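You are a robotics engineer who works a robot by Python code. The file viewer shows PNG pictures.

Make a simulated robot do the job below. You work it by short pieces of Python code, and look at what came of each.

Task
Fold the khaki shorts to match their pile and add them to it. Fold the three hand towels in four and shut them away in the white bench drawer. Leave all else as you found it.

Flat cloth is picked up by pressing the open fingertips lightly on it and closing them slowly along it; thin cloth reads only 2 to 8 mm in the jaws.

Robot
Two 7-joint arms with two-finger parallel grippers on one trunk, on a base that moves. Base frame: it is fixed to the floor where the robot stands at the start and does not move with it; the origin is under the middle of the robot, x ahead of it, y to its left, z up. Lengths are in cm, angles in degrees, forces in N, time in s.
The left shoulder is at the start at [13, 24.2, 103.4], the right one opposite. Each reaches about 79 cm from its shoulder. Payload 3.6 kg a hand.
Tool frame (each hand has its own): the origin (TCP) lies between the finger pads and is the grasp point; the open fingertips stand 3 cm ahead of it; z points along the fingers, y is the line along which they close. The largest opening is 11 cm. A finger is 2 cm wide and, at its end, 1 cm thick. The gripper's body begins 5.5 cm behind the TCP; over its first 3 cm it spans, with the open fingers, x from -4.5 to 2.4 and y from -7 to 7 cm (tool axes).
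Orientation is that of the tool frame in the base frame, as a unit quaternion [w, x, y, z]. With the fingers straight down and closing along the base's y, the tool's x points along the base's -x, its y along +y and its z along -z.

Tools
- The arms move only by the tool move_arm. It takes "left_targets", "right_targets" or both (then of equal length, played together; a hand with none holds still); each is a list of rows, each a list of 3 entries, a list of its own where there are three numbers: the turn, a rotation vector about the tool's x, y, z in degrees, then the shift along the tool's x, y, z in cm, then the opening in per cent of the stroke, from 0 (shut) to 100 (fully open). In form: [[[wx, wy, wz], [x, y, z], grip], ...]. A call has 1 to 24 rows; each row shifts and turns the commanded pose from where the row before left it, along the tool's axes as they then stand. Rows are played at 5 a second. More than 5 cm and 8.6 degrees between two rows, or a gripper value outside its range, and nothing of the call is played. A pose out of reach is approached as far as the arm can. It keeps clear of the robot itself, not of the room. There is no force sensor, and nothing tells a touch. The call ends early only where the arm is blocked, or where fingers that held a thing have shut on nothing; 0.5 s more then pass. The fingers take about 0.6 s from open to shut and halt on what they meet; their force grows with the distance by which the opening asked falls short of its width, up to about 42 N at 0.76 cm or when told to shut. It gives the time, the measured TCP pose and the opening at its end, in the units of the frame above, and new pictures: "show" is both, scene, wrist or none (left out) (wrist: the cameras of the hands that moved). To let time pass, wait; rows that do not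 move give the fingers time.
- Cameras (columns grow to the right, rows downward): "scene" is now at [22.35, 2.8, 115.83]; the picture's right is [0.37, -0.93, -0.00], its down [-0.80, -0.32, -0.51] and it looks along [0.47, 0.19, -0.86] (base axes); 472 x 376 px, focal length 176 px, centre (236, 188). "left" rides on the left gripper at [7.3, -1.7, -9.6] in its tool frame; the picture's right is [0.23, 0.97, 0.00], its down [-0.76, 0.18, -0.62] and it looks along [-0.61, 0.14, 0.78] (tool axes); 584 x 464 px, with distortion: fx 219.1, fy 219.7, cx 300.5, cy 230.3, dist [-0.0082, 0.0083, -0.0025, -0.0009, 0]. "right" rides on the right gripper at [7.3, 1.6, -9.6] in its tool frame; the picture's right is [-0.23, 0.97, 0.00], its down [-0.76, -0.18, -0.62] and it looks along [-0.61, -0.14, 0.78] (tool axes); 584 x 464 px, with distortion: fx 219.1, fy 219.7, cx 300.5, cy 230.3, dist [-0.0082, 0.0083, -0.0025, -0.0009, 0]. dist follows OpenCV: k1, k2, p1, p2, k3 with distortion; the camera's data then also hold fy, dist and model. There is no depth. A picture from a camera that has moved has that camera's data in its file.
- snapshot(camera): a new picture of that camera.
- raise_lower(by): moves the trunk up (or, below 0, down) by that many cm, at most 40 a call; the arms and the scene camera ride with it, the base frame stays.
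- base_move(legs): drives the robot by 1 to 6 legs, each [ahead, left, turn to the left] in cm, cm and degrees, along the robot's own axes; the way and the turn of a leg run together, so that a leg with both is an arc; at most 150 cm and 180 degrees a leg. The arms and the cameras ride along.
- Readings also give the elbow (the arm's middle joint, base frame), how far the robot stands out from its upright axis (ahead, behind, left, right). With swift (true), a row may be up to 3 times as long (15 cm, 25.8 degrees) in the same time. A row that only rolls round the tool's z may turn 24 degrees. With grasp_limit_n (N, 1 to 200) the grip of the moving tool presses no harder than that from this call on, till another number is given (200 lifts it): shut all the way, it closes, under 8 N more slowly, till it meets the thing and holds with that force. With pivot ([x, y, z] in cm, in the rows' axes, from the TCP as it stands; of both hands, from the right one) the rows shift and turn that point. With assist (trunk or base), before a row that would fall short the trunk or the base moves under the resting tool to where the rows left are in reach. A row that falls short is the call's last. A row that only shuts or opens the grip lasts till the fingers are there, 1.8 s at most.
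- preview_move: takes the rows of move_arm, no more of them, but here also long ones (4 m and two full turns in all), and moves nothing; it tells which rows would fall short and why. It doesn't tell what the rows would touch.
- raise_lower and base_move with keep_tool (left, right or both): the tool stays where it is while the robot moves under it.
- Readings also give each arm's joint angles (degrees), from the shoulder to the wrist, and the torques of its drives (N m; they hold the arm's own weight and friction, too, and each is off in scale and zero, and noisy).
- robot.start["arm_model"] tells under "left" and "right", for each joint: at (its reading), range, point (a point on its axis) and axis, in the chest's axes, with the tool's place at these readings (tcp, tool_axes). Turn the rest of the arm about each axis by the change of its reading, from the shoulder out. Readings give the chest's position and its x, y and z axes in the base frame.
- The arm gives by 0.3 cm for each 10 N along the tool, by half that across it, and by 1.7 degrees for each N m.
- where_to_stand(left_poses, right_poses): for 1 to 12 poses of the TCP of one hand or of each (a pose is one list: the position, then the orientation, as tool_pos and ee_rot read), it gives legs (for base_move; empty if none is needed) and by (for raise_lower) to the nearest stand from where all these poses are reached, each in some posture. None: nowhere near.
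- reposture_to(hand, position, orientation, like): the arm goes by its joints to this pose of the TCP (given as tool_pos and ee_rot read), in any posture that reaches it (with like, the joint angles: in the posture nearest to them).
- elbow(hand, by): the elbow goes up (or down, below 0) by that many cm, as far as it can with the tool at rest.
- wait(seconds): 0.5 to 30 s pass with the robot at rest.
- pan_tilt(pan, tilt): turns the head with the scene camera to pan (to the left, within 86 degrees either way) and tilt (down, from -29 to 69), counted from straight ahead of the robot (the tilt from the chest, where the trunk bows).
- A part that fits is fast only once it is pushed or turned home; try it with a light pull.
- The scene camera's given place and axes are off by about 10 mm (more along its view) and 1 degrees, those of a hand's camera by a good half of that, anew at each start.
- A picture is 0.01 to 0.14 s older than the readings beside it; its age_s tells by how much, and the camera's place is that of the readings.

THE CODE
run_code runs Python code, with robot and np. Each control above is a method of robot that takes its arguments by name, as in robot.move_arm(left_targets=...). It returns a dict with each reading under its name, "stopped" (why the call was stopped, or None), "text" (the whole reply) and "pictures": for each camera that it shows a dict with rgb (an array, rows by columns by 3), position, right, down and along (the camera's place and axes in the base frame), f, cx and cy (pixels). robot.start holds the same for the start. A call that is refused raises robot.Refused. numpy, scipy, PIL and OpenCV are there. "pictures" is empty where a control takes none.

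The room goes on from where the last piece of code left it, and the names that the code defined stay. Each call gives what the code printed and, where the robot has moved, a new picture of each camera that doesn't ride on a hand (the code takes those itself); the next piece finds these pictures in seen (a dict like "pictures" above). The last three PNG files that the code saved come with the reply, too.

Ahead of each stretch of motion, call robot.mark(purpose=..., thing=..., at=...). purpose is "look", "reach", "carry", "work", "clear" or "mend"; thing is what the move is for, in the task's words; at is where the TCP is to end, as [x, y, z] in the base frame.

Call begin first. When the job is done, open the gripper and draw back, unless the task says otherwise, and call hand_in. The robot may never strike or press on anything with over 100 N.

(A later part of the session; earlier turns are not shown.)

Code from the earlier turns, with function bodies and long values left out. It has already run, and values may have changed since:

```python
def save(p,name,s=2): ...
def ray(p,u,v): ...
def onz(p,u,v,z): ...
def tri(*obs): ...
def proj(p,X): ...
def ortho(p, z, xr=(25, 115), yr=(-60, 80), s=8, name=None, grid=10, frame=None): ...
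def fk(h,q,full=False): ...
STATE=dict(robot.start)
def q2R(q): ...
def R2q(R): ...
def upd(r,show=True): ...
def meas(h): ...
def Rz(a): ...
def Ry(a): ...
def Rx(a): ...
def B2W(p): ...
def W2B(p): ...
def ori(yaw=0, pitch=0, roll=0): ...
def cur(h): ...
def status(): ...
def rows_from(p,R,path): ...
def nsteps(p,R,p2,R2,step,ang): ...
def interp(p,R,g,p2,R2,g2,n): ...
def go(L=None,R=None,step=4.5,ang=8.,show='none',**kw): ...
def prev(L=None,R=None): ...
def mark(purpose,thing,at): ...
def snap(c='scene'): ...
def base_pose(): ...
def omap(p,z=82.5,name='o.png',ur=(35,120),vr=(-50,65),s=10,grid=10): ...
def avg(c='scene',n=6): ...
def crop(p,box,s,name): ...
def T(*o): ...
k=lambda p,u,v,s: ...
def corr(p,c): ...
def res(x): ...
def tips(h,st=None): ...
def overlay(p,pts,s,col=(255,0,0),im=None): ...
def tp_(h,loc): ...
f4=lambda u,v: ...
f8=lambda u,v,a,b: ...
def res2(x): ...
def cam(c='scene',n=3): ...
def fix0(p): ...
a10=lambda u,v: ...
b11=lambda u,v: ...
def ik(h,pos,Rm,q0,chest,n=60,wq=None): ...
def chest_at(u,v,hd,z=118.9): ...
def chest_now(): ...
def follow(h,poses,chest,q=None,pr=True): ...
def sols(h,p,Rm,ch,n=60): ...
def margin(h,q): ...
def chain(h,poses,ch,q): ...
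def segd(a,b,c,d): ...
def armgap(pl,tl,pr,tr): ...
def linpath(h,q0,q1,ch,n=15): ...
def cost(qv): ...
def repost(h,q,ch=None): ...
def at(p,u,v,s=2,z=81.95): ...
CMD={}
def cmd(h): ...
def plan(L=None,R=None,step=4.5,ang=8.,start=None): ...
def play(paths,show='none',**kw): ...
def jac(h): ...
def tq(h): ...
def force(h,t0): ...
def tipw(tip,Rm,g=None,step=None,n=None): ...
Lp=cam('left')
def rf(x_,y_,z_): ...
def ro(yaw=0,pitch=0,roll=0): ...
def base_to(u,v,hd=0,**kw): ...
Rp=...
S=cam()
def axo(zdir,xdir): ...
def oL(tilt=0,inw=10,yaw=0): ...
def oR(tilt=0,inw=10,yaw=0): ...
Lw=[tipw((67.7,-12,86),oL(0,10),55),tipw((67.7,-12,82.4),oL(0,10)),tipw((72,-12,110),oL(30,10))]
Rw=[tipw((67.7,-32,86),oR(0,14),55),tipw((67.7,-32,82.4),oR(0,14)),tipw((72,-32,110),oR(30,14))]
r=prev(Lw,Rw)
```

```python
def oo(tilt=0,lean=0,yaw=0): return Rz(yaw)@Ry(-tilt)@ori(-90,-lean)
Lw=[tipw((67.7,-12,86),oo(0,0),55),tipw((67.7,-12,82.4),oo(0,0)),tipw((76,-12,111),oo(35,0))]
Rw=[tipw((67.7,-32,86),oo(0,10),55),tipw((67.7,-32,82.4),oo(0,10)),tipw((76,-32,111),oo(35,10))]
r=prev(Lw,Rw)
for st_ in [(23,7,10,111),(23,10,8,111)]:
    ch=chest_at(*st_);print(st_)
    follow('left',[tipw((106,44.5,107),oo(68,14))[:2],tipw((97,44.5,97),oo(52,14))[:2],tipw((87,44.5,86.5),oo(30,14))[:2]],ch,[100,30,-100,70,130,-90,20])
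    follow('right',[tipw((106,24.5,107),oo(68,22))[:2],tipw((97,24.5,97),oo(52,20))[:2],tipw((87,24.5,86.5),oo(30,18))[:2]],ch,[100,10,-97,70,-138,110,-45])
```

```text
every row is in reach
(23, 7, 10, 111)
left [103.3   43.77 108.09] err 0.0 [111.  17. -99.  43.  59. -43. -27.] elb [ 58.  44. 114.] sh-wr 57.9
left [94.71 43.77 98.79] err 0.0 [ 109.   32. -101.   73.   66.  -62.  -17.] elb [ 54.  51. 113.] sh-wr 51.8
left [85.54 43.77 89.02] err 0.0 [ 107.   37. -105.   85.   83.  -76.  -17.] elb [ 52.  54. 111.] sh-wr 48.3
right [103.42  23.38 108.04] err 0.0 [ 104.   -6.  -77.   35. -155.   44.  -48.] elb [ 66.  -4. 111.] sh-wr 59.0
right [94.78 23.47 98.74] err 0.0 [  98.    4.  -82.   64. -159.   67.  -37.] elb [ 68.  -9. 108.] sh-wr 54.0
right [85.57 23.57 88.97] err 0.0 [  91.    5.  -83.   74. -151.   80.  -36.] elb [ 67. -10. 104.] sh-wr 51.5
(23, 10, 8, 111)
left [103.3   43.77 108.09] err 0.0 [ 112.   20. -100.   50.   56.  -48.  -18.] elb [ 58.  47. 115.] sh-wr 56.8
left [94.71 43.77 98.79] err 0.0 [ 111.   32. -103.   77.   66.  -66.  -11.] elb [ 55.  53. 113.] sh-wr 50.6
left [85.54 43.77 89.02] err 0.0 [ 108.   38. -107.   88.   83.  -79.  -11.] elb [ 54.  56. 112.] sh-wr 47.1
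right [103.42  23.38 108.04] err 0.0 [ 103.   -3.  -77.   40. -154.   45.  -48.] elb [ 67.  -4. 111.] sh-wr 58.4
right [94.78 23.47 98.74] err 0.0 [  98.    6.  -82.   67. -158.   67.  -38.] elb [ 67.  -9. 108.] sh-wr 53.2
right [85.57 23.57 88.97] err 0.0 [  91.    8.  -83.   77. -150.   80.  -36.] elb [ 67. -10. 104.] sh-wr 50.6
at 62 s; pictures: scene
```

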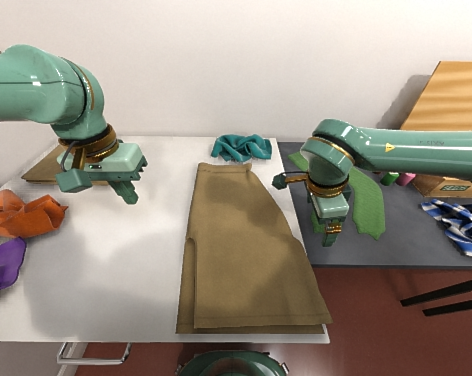

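```python
mark('reach','khaki shorts',(67.7,-12,85.4))
go([tipw((67.7,-12,85),oo(0,0),58)],[tipw((67.7,-31.8,85),oo(0,5),58)])
T0={h:tq(h) for h in('left','right')}
go([tipw((67.7,-12,82.35),oo(0,0))],[tipw((67.7,-31.8,82.5),oo(0,5))],step=1.5)
for h in('left','right'): print(h,CMD[h][0],cur(h)[0],force(h,T0[h]))
Lp=cam('left');Rp=cam('right');save(Lp,'left.png');save(Rp,'right.png')
```

```text
left [ 67.7  -12.    85.35] [ 67.66 -12.01  85.43] [ 2.3  -0.31  0.46]
right [ 67.7  -32.06  85.49] [ 67.81 -32.07  85.56] [-0.64 -1.82  1.98]
at 66 s; pictures: scene, left.png, right.png
```

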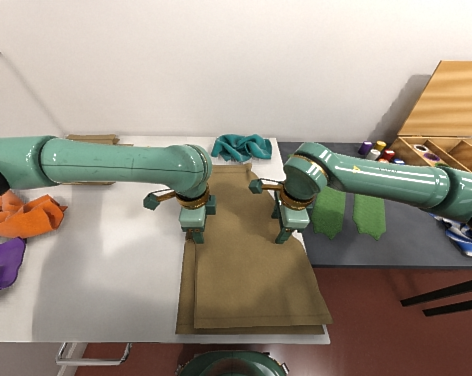

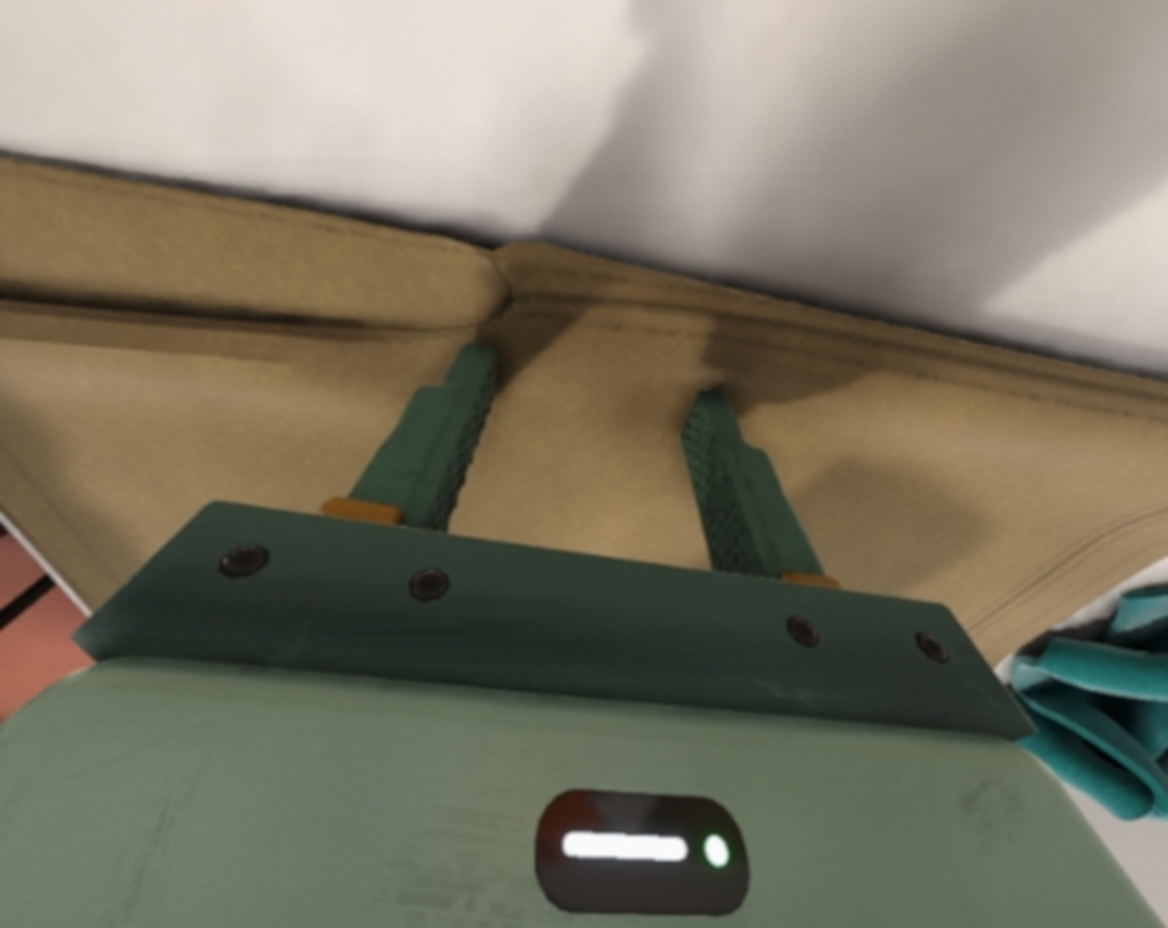

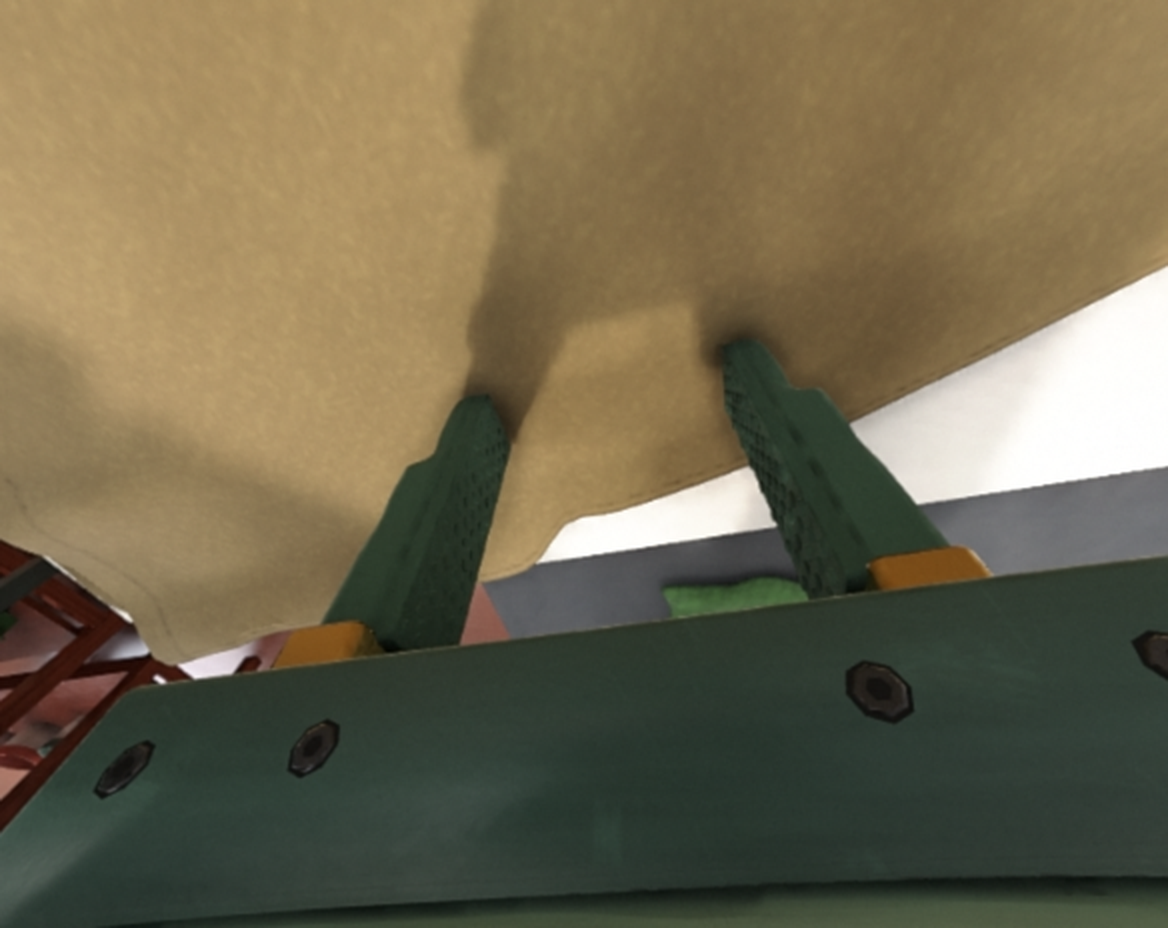

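```python
mark('work','khaki shorts',(67.7,-12,92))
go([tipw((67.7,-12,82.05),oo(0,0))],[tipw((67.7,-31.8,82.2),oo(0,5))])
for h in('left','right'): print(h,CMD[h][0],cur(h)[0],force(h,T0[h]))
go([(None,None,0,None,8),(None,None,0,None,2)],[(None,None,0,None,8),(None,None,0,None,2)])
print(STATE['left_gripper_width'],STATE['right_gripper_width'])
go([tipw((67.7,-12,88),oo(0,0))],[tipw((67.7,-31.8,88),oo(0,5))],step=2)
print(STATE['left_gripper_width'],STATE['right_gripper_width'])
Lp=cam('left');Rp=cam('right');save(Lp,'left.png');save(Rp,'right.png');save(cam(),'scene.png',3)
```

```text
left [ 67.7  -12.    85.05] [ 67.69 -12.02  85.35] [1.09 1.89 5.6 ]
right [ 67.7  -32.06  85.19] [ 67.78 -32.09  85.38] [-0.37 -1.89  4.18]
0.77 0.73
0.75 0.73
at 77 s; pictures: scene, left.png, right.png, scene.png
```

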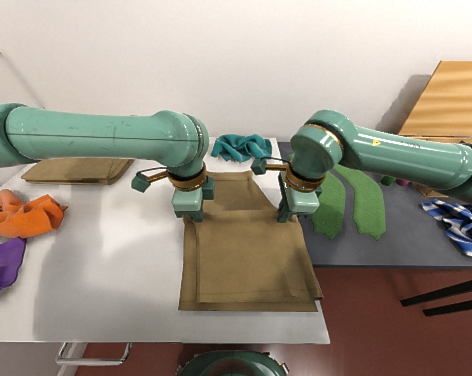

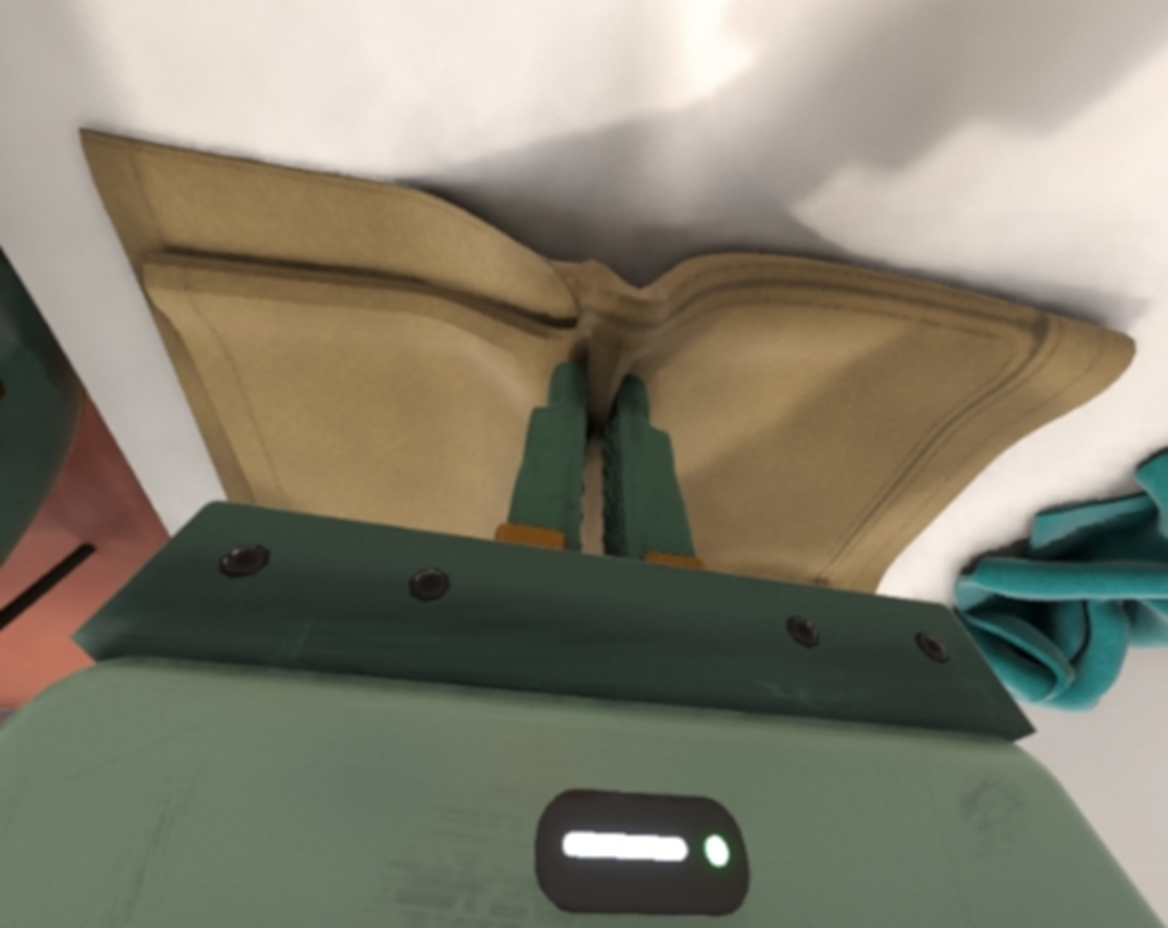

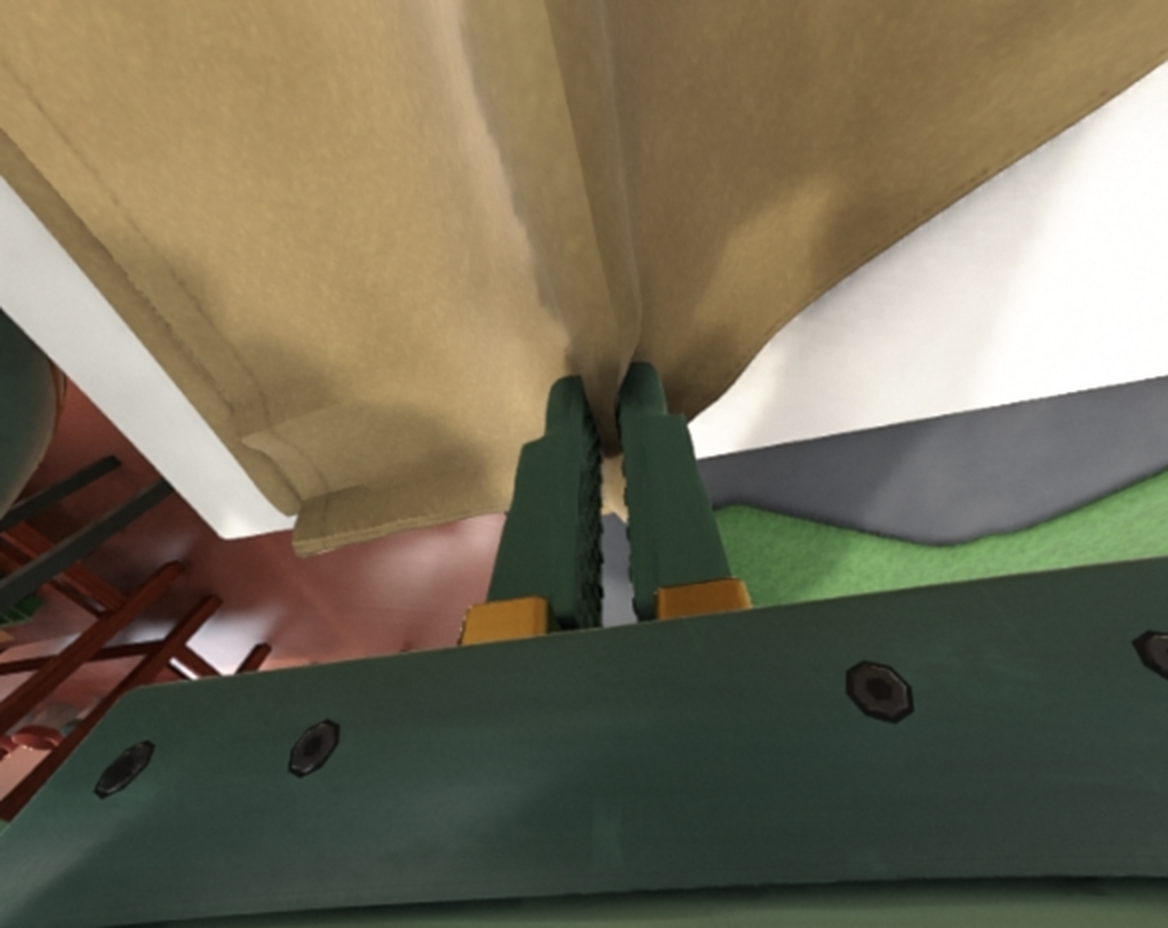

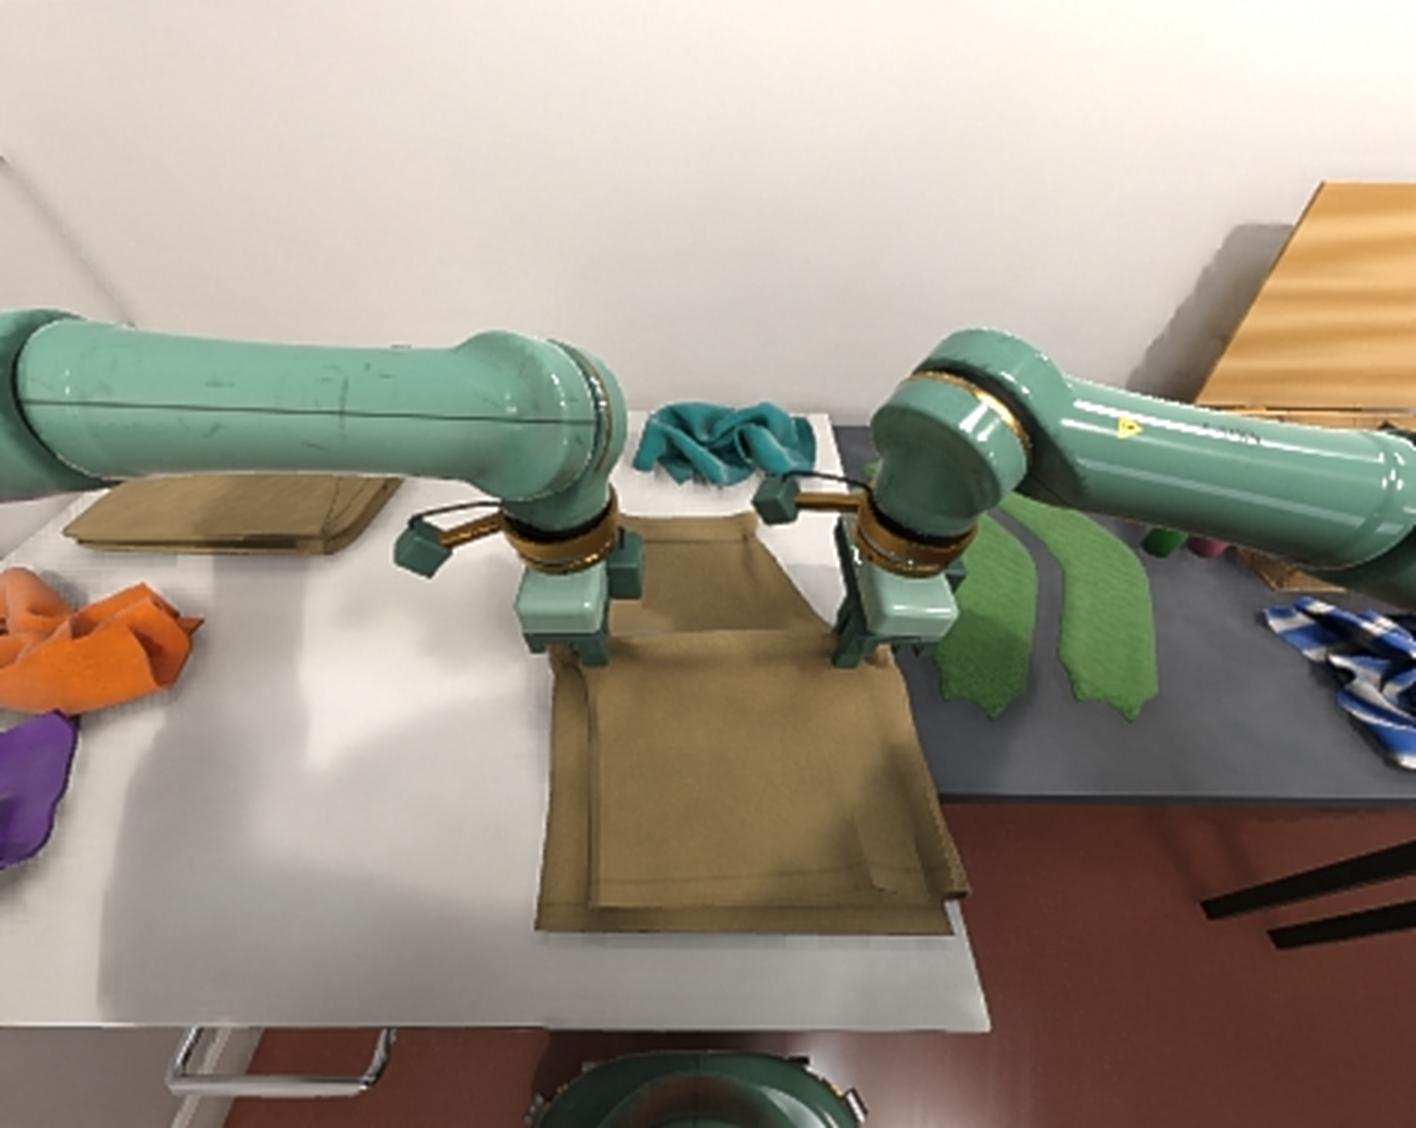

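```python
mark('carry','khaki shorts',(85,44,90))
Lw=[tipw((68.5,-12,100),oo(10,0)),tipw((78,-12,111.5),oo(40,5))];Rw=[tipw((68.5,-31.9,100),oo(10,7)),tipw((78,-31.9,111.5),oo(40,10))]
r=prev(Lw,Rw)
if 'every row' in r['text']:
    go(Lw,Rw,step=2.5);status()
Lp=cam('left');Rp=cam('right');save(Lp,'left.png');save(Rp,'right.png');S=cam();save(S,'scene.png',3)
```

```text
every row is in reach
left p [ 76.08 -12.3  113.89] z [ 0.64  0.08 -0.77] y [ 0.77 -0.    0.64] w 0.75 q [133.8, 25.0, -90.3, 109.0, 118.2, -114.2, 31.7] elb [ 58.57  14.5  125.59]
right p [ 76.25 -32.38 113.81] z [ 0.63  0.17 -0.76] y [ 0.77 -0.    0.64] w 0.7 q [117.8, 39.5, -71.9, 116.7, -139.3, 110.0, -52.2] elb [ 58.27 -62.14 117.99]
base [ 23.28 -20.13] 0.2 chest [ 31.52 -20.32 110.96] out [56.0, 32.0, 40.0, 49.0] t 79.2
at 80 s; pictures: scene, left.png, right.png, scene.png
```

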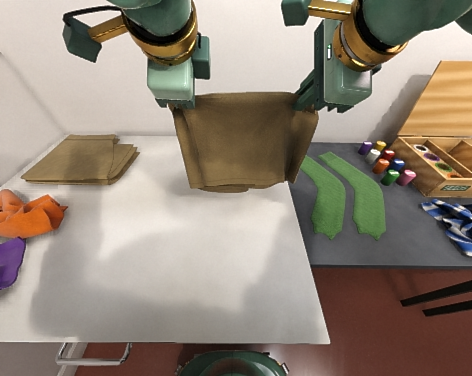

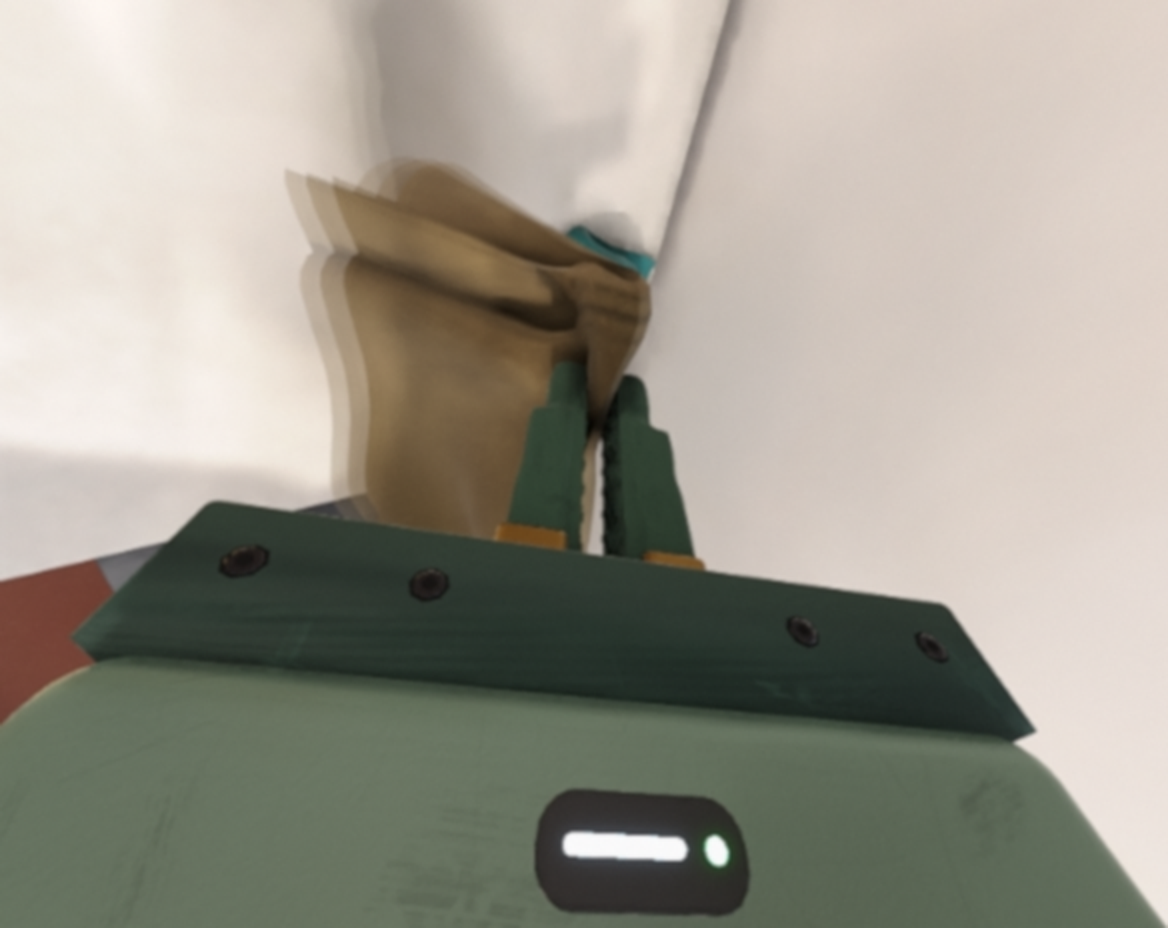

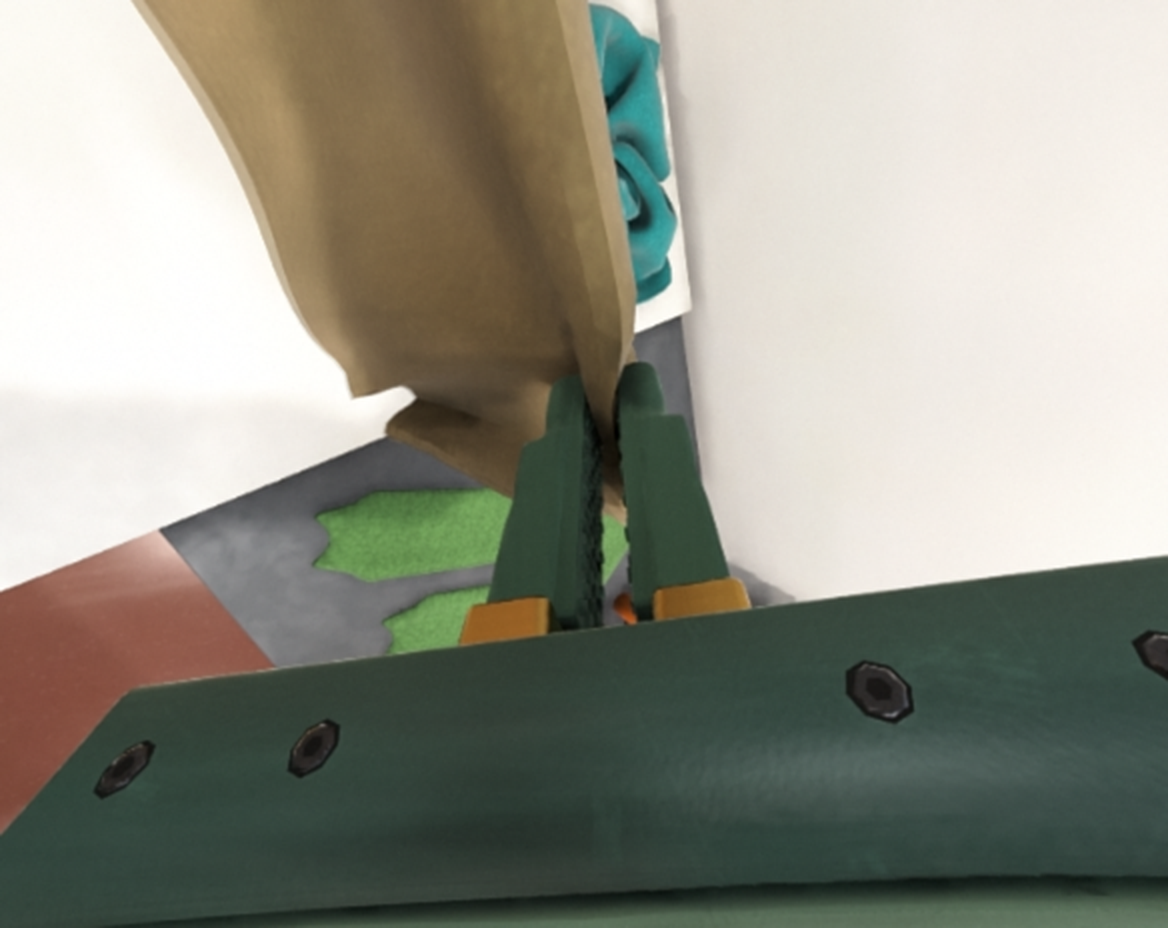

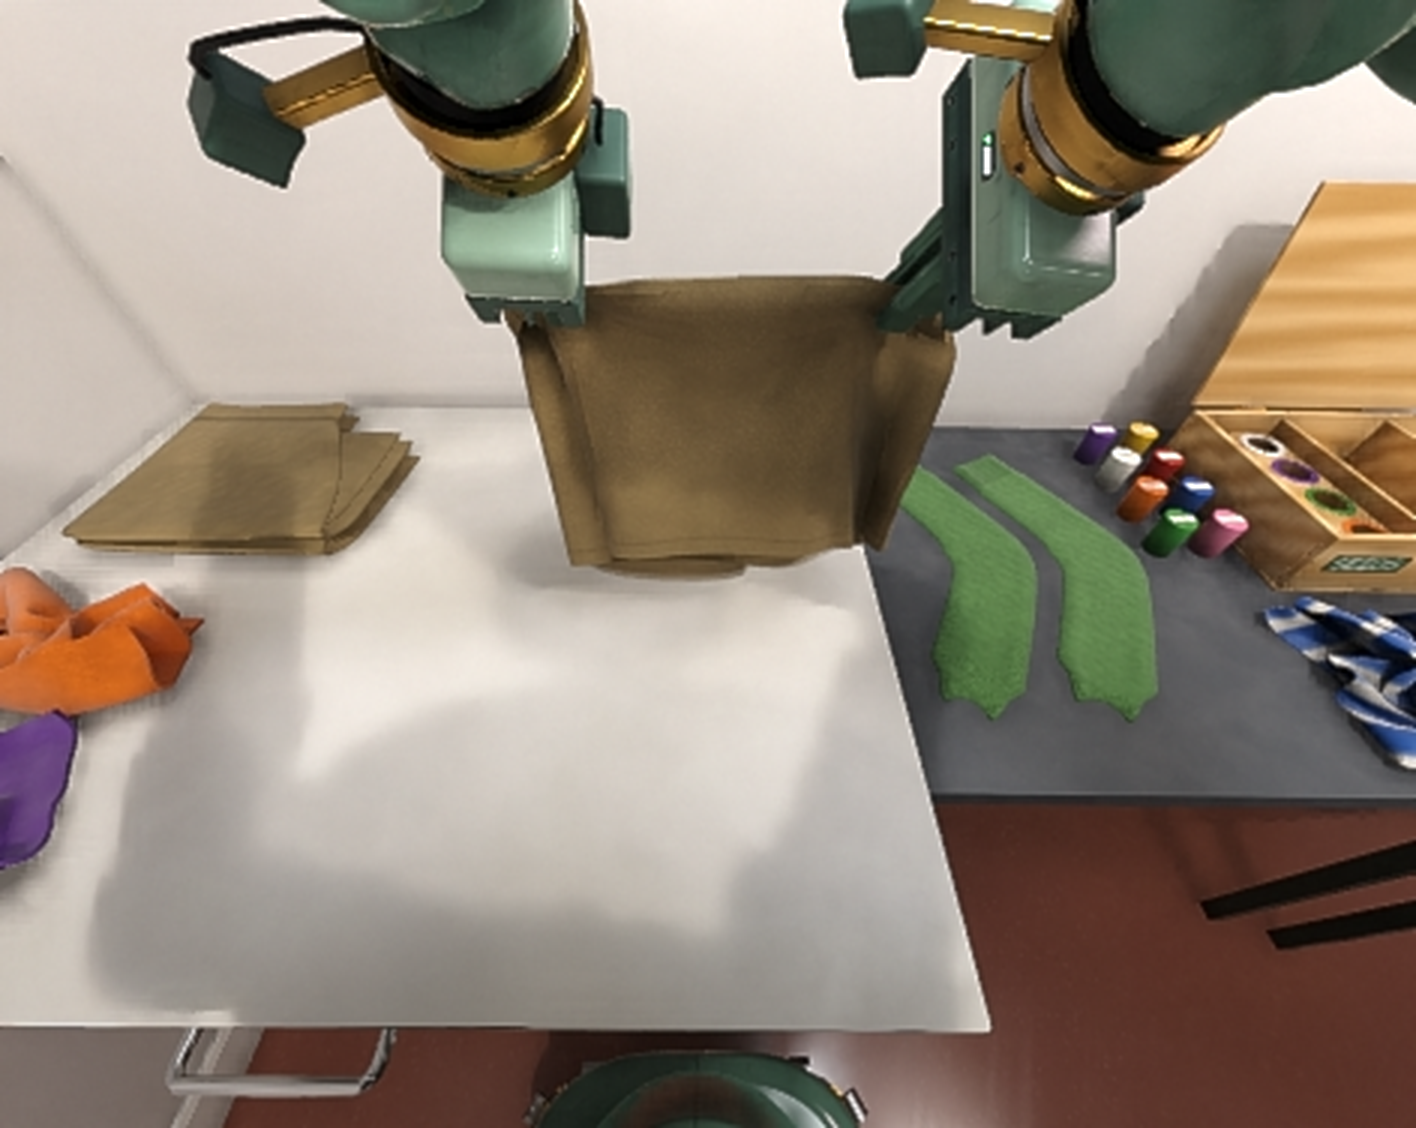

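```python
r=base_to(22,-7,9);status()
bp,bh=base_pose();off=np.array([bp[0]-23,bp[1]-7.5,0])
Lw=[tipw(np.array((106,44.5,110.5))+off,oo(70,14))];Rw=[tipw(np.array((106,24.6,110.5))+off,oo(70,22))]
r=prev(Lw,Rw)
if 'every row' in r['text']:
    go(Lw,Rw,step=3);status()
S=cam(n=1);save(S,'scene.png',3);Lp=cam('left',1);save(Lp,'left.png')
```

```text
left p [ 72.89   9.28 113.8 ] z [ 0.62  0.18 -0.76] y [0.76 0.11 0.64] w 0.75 q [133.8, 24.9, -90.5, 109.3, 117.9, -114.2, 31.9] elb [ 51.59  33.08 125.59]
right p [ 76.14 -10.55 113.78] z [ 0.6   0.27 -0.76] y [0.76 0.11 0.64] w 0.68 q [117.7, 39.5, -71.9, 116.9, -139.4, 110.0, -52.1] elb [ 62.97 -42.61 118.  ]
base [21.9  -6.53] 9.1 chest [ 30.13  -5.44 110.95] out [56.0, 32.0, 40.0, 49.0] t 85.4
every row is in reach
left p [102.13  29.68 111.42] z [ 0.91  0.24 -0.34] y [0.35 0.   0.94] w 0.73 q [108.8, 19.8, -85.4, 46.9, 53.9, -50.1, -29.6] elb [ 56.77  31.26 113.69]
right p [102.19   9.66 111.42] z [ 0.87  0.37 -0.32] y [0.35 0.   0.94] w 0.66 q [109.5, -8.2, -85.7, 31.3, -143.8, 41.9, -47.0] elb [ 64.58 -17.07 114.1 ]
base [21.9  -6.53] 9.1 chest [ 30.18  -5.4  110.86] out [88.0, 32.0, 39.0, 30.0] t 88.4
at 89 s; pictures: scene, scene.png, left.png
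```

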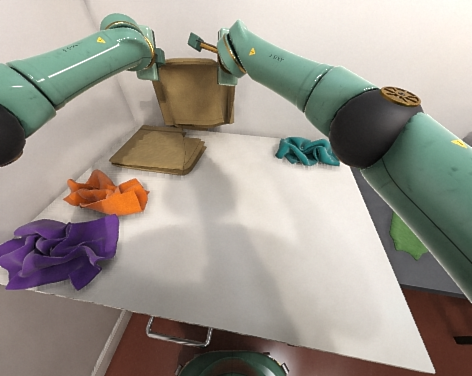

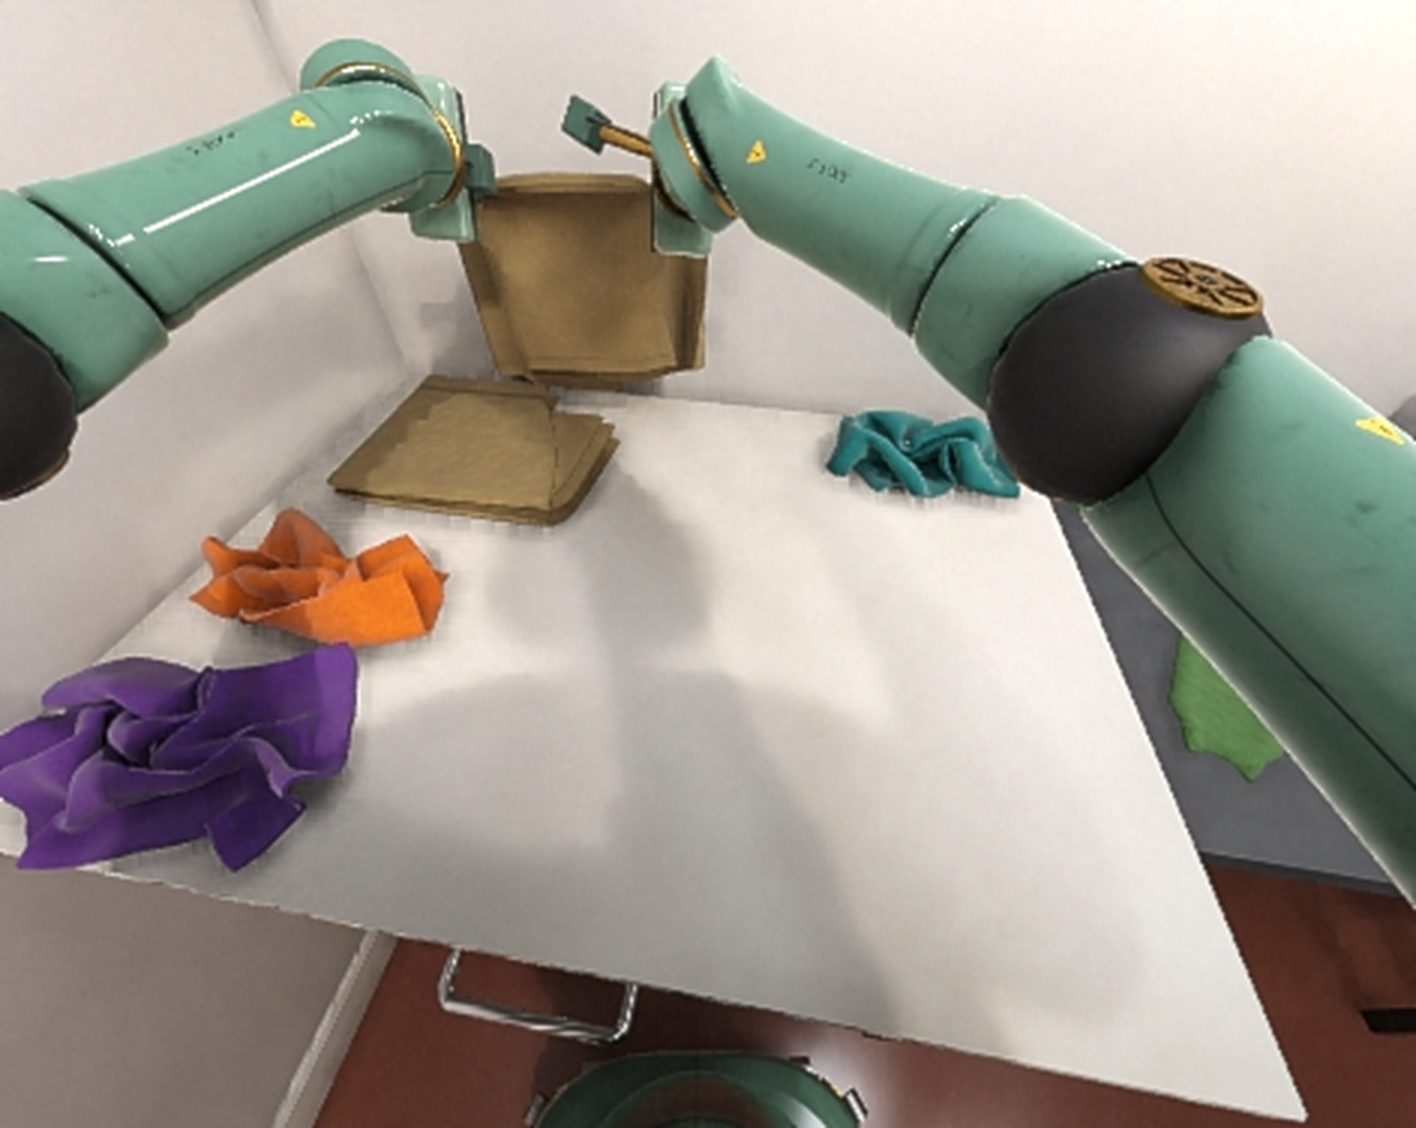

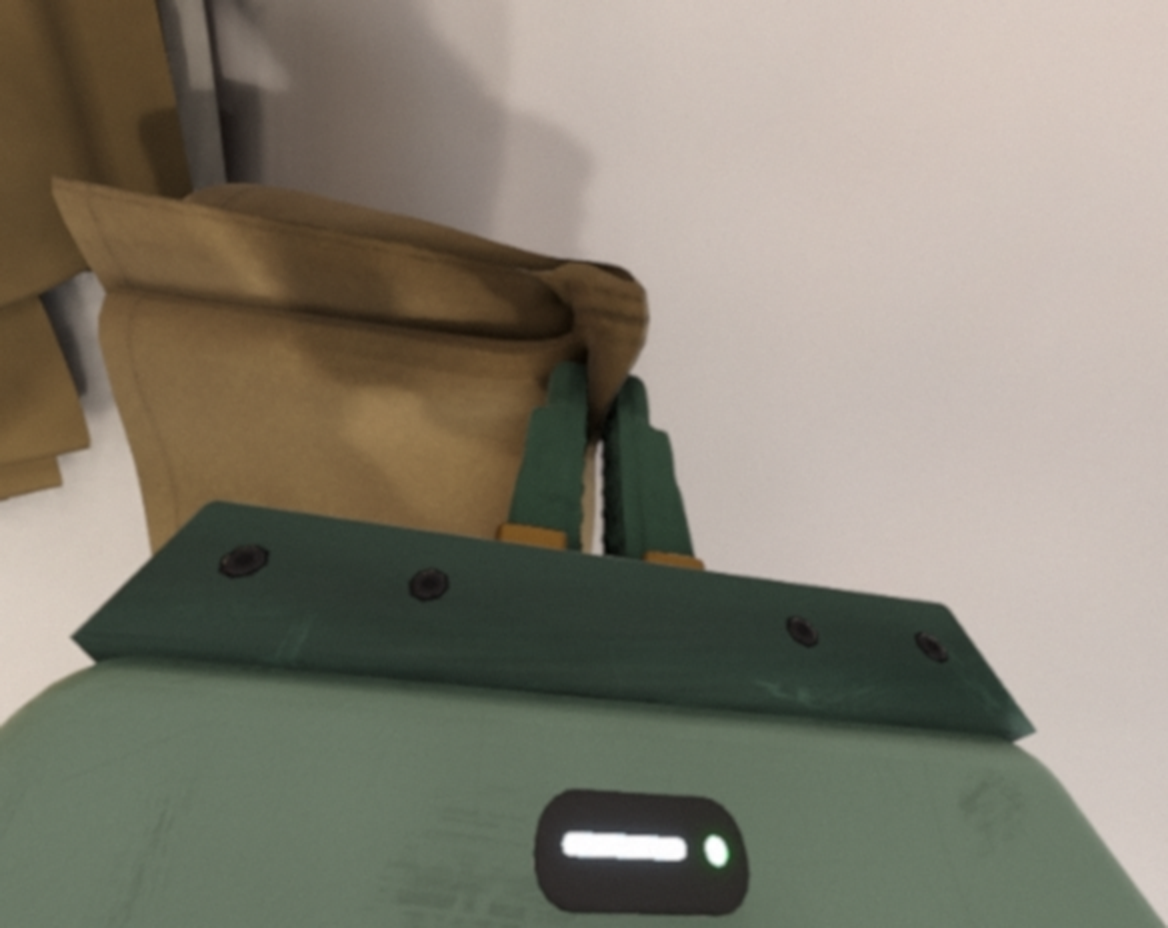

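```python
S=cam(n=1);Lp=cam('left',1)
print('hem corner',T(k(Lp,52,178,2),k(S,497,376,3)),'waist',T(k(Lp,200,192,2),k(S,520,386,3)))
r=base_to(23,7.3,9);status()
upd(robot.wait(seconds=0.5))
S=cam(n=1);save(S,'scene.png',3);Lp=cam('left',1);save(Lp,'left.png');Rp=cam('right',1);save(Rp,'right.png')
```

```text
hem corner (array([103.06,  32.8 ,  89.79]), [0.59, 0.59]) waist (array([110.41,  33.45,  84.85]), [1.25, 1.25])
left p [103.43  43.25 111.44] z [ 0.91  0.24 -0.34] y [ 0.35 -0.    0.94] w 0.73 q [108.8, 19.8, -85.4, 46.8, 53.7, -50.0, -29.6] elb [ 58.04  44.84 113.7 ]
right p [103.47  23.2  111.38] z [ 0.87  0.38 -0.32] y [0.35 0.01 0.94] w 0.66 q [109.3, -8.1, -85.7, 31.2, -143.8, 41.4, -47.0] elb [ 65.75  -3.49 114.  ]
base [23.19  6.56] 9.1 chest [ 31.39   8.21 110.87] out [88.0, 30.0, 38.0, 30.0] t 94.2
at 96 s; pictures: scene, scene.png, left.png, right.png
```

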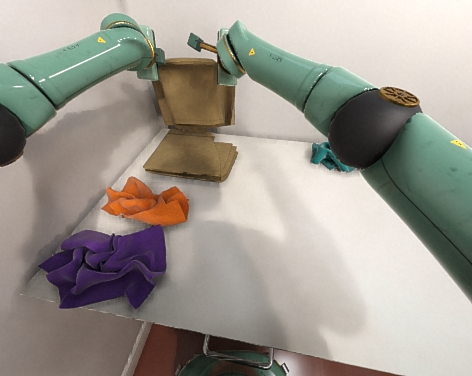

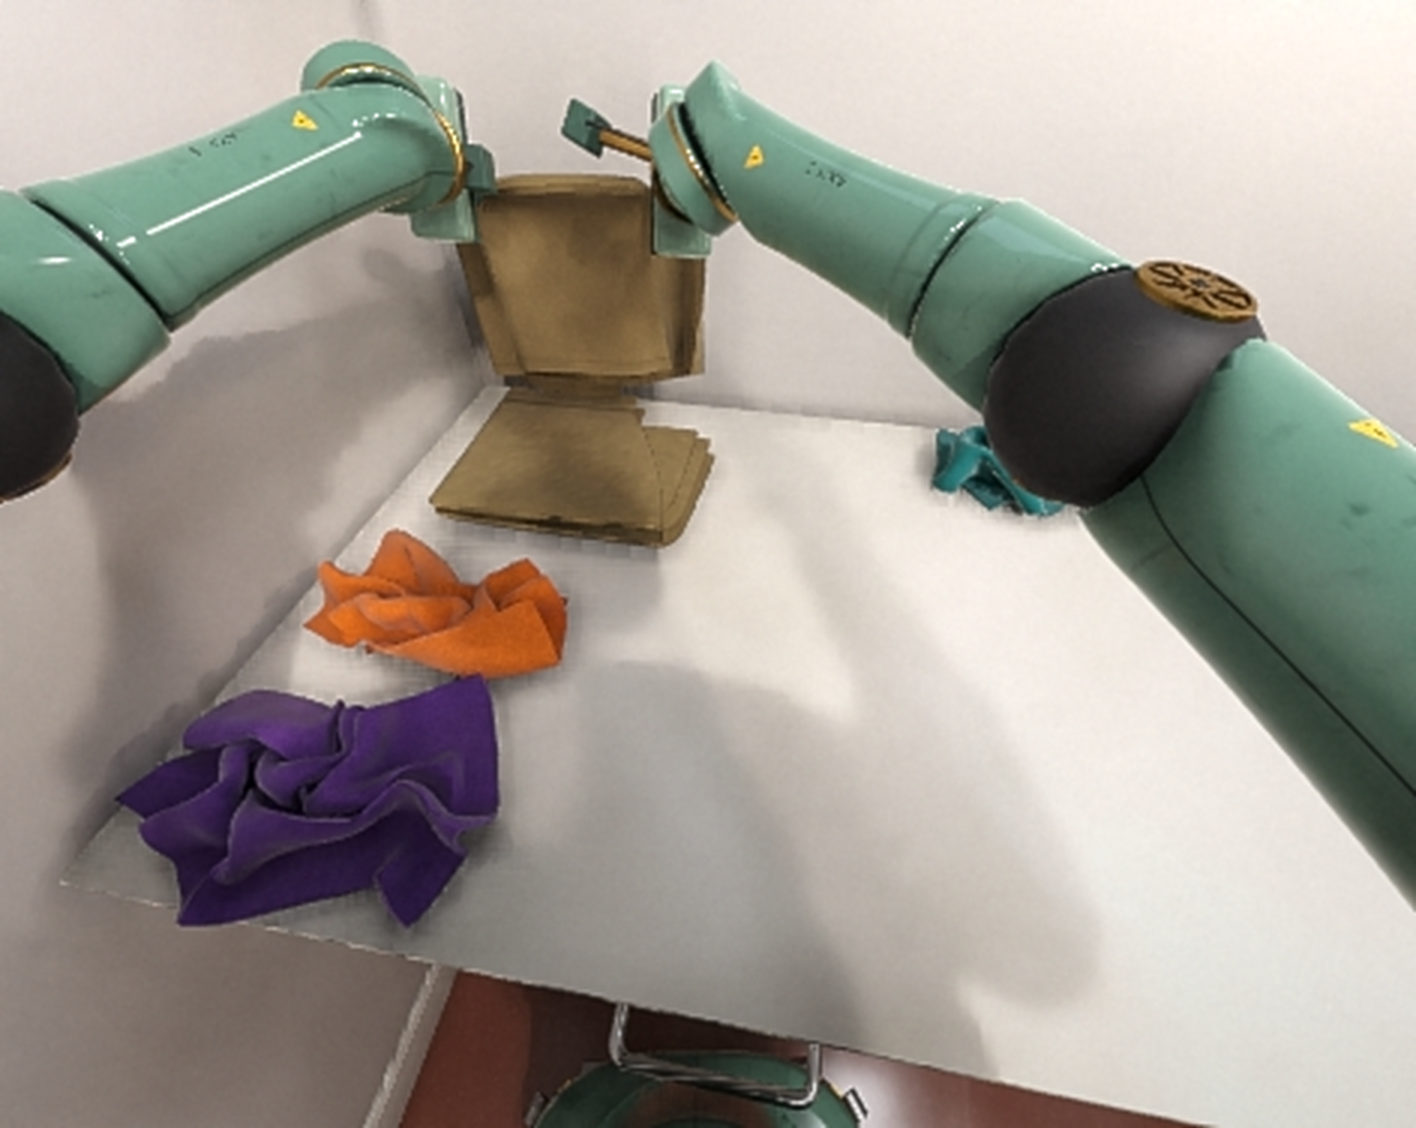

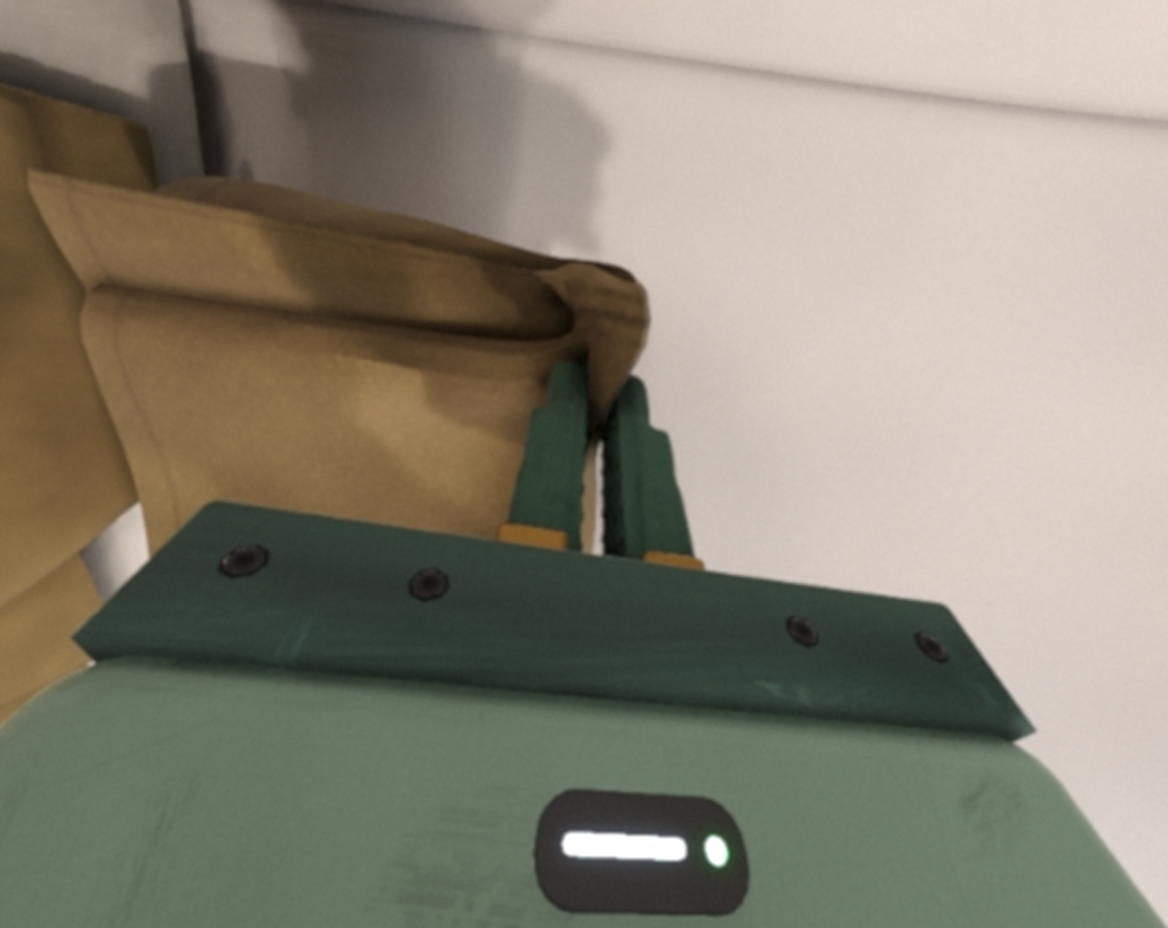

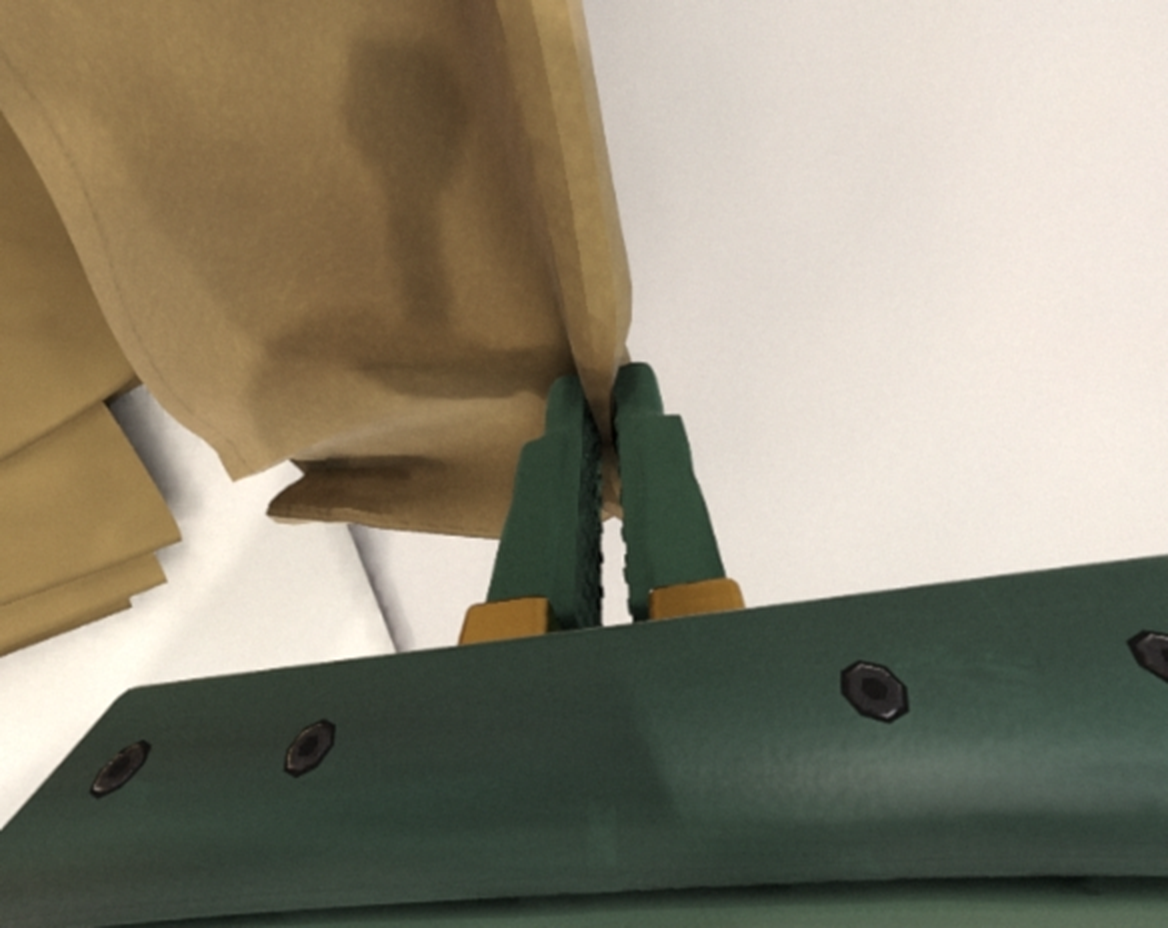

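```python
print('hem L',T(k(Lp,28,168,2),k(S,497,376,3)),'hem R',T(k(Rp,233,480,2),k(S,672,378,3)),T(k(Rp,267,515,2),k(S,704,372,3)))
print('pile corner',T(k(Lp,148,127,2),k(S,508,388,3)),at(Lp,148,127,z=84.3),at(Rp,181,540,z=83.8))
Lw=[tipw((108,44.5,111),oo(80,14)),tipw((107.3,44.5,105.5),oo(78,14))];Rw=[tipw((108,24.6,111),oo(80,27)),tipw((107.3,24.6,105.5),oo(78,27))]
r=prev(Lw,Rw)
ch=chest_now();follow('left',[w[:2] for w in Lw],ch);follow('right',[w[:2] for w in Rw],ch)
```

```text
hem L (array([103.99,  46.35,  89.85]), [0.43, 0.43]) hem R (array([104.63,  23.32,  91.39]), [0.14, 0.14]) (array([105.64,  20.34,  91.6 ]), [0.84, 0.84])
pile corner (array([110.78,  48.96,  84.35]), [0.74, 0.74]) [111.46  48.47  84.3 ] [104.41  20.04  83.8 ]
every row is in reach
left [105.13  43.77 111.51] err 0.0 [106.  18. -86.  43.  35. -38. -18.] elb [ 59.  44. 112.] sh-wr 58.0
left [104.45  43.77 106.11] err 0.0 [101.  20. -87.  47.  30. -40. -12.] elb [ 58.  45. 110.] sh-wr 57.3
right [105.37  23.24 111.46] err 0.0 [ 106.   -9.  -85.   25. -149.   24.  -42.] elb [ 66.  -3. 112.] sh-wr 59.8
right [104.69  23.24 106.06] err 0.0 [ 101.   -6.  -87.   33. -161.   26.  -29.] elb [ 66.  -5. 110.] sh-wr 59.2
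at 97 s; pictures: scene
```

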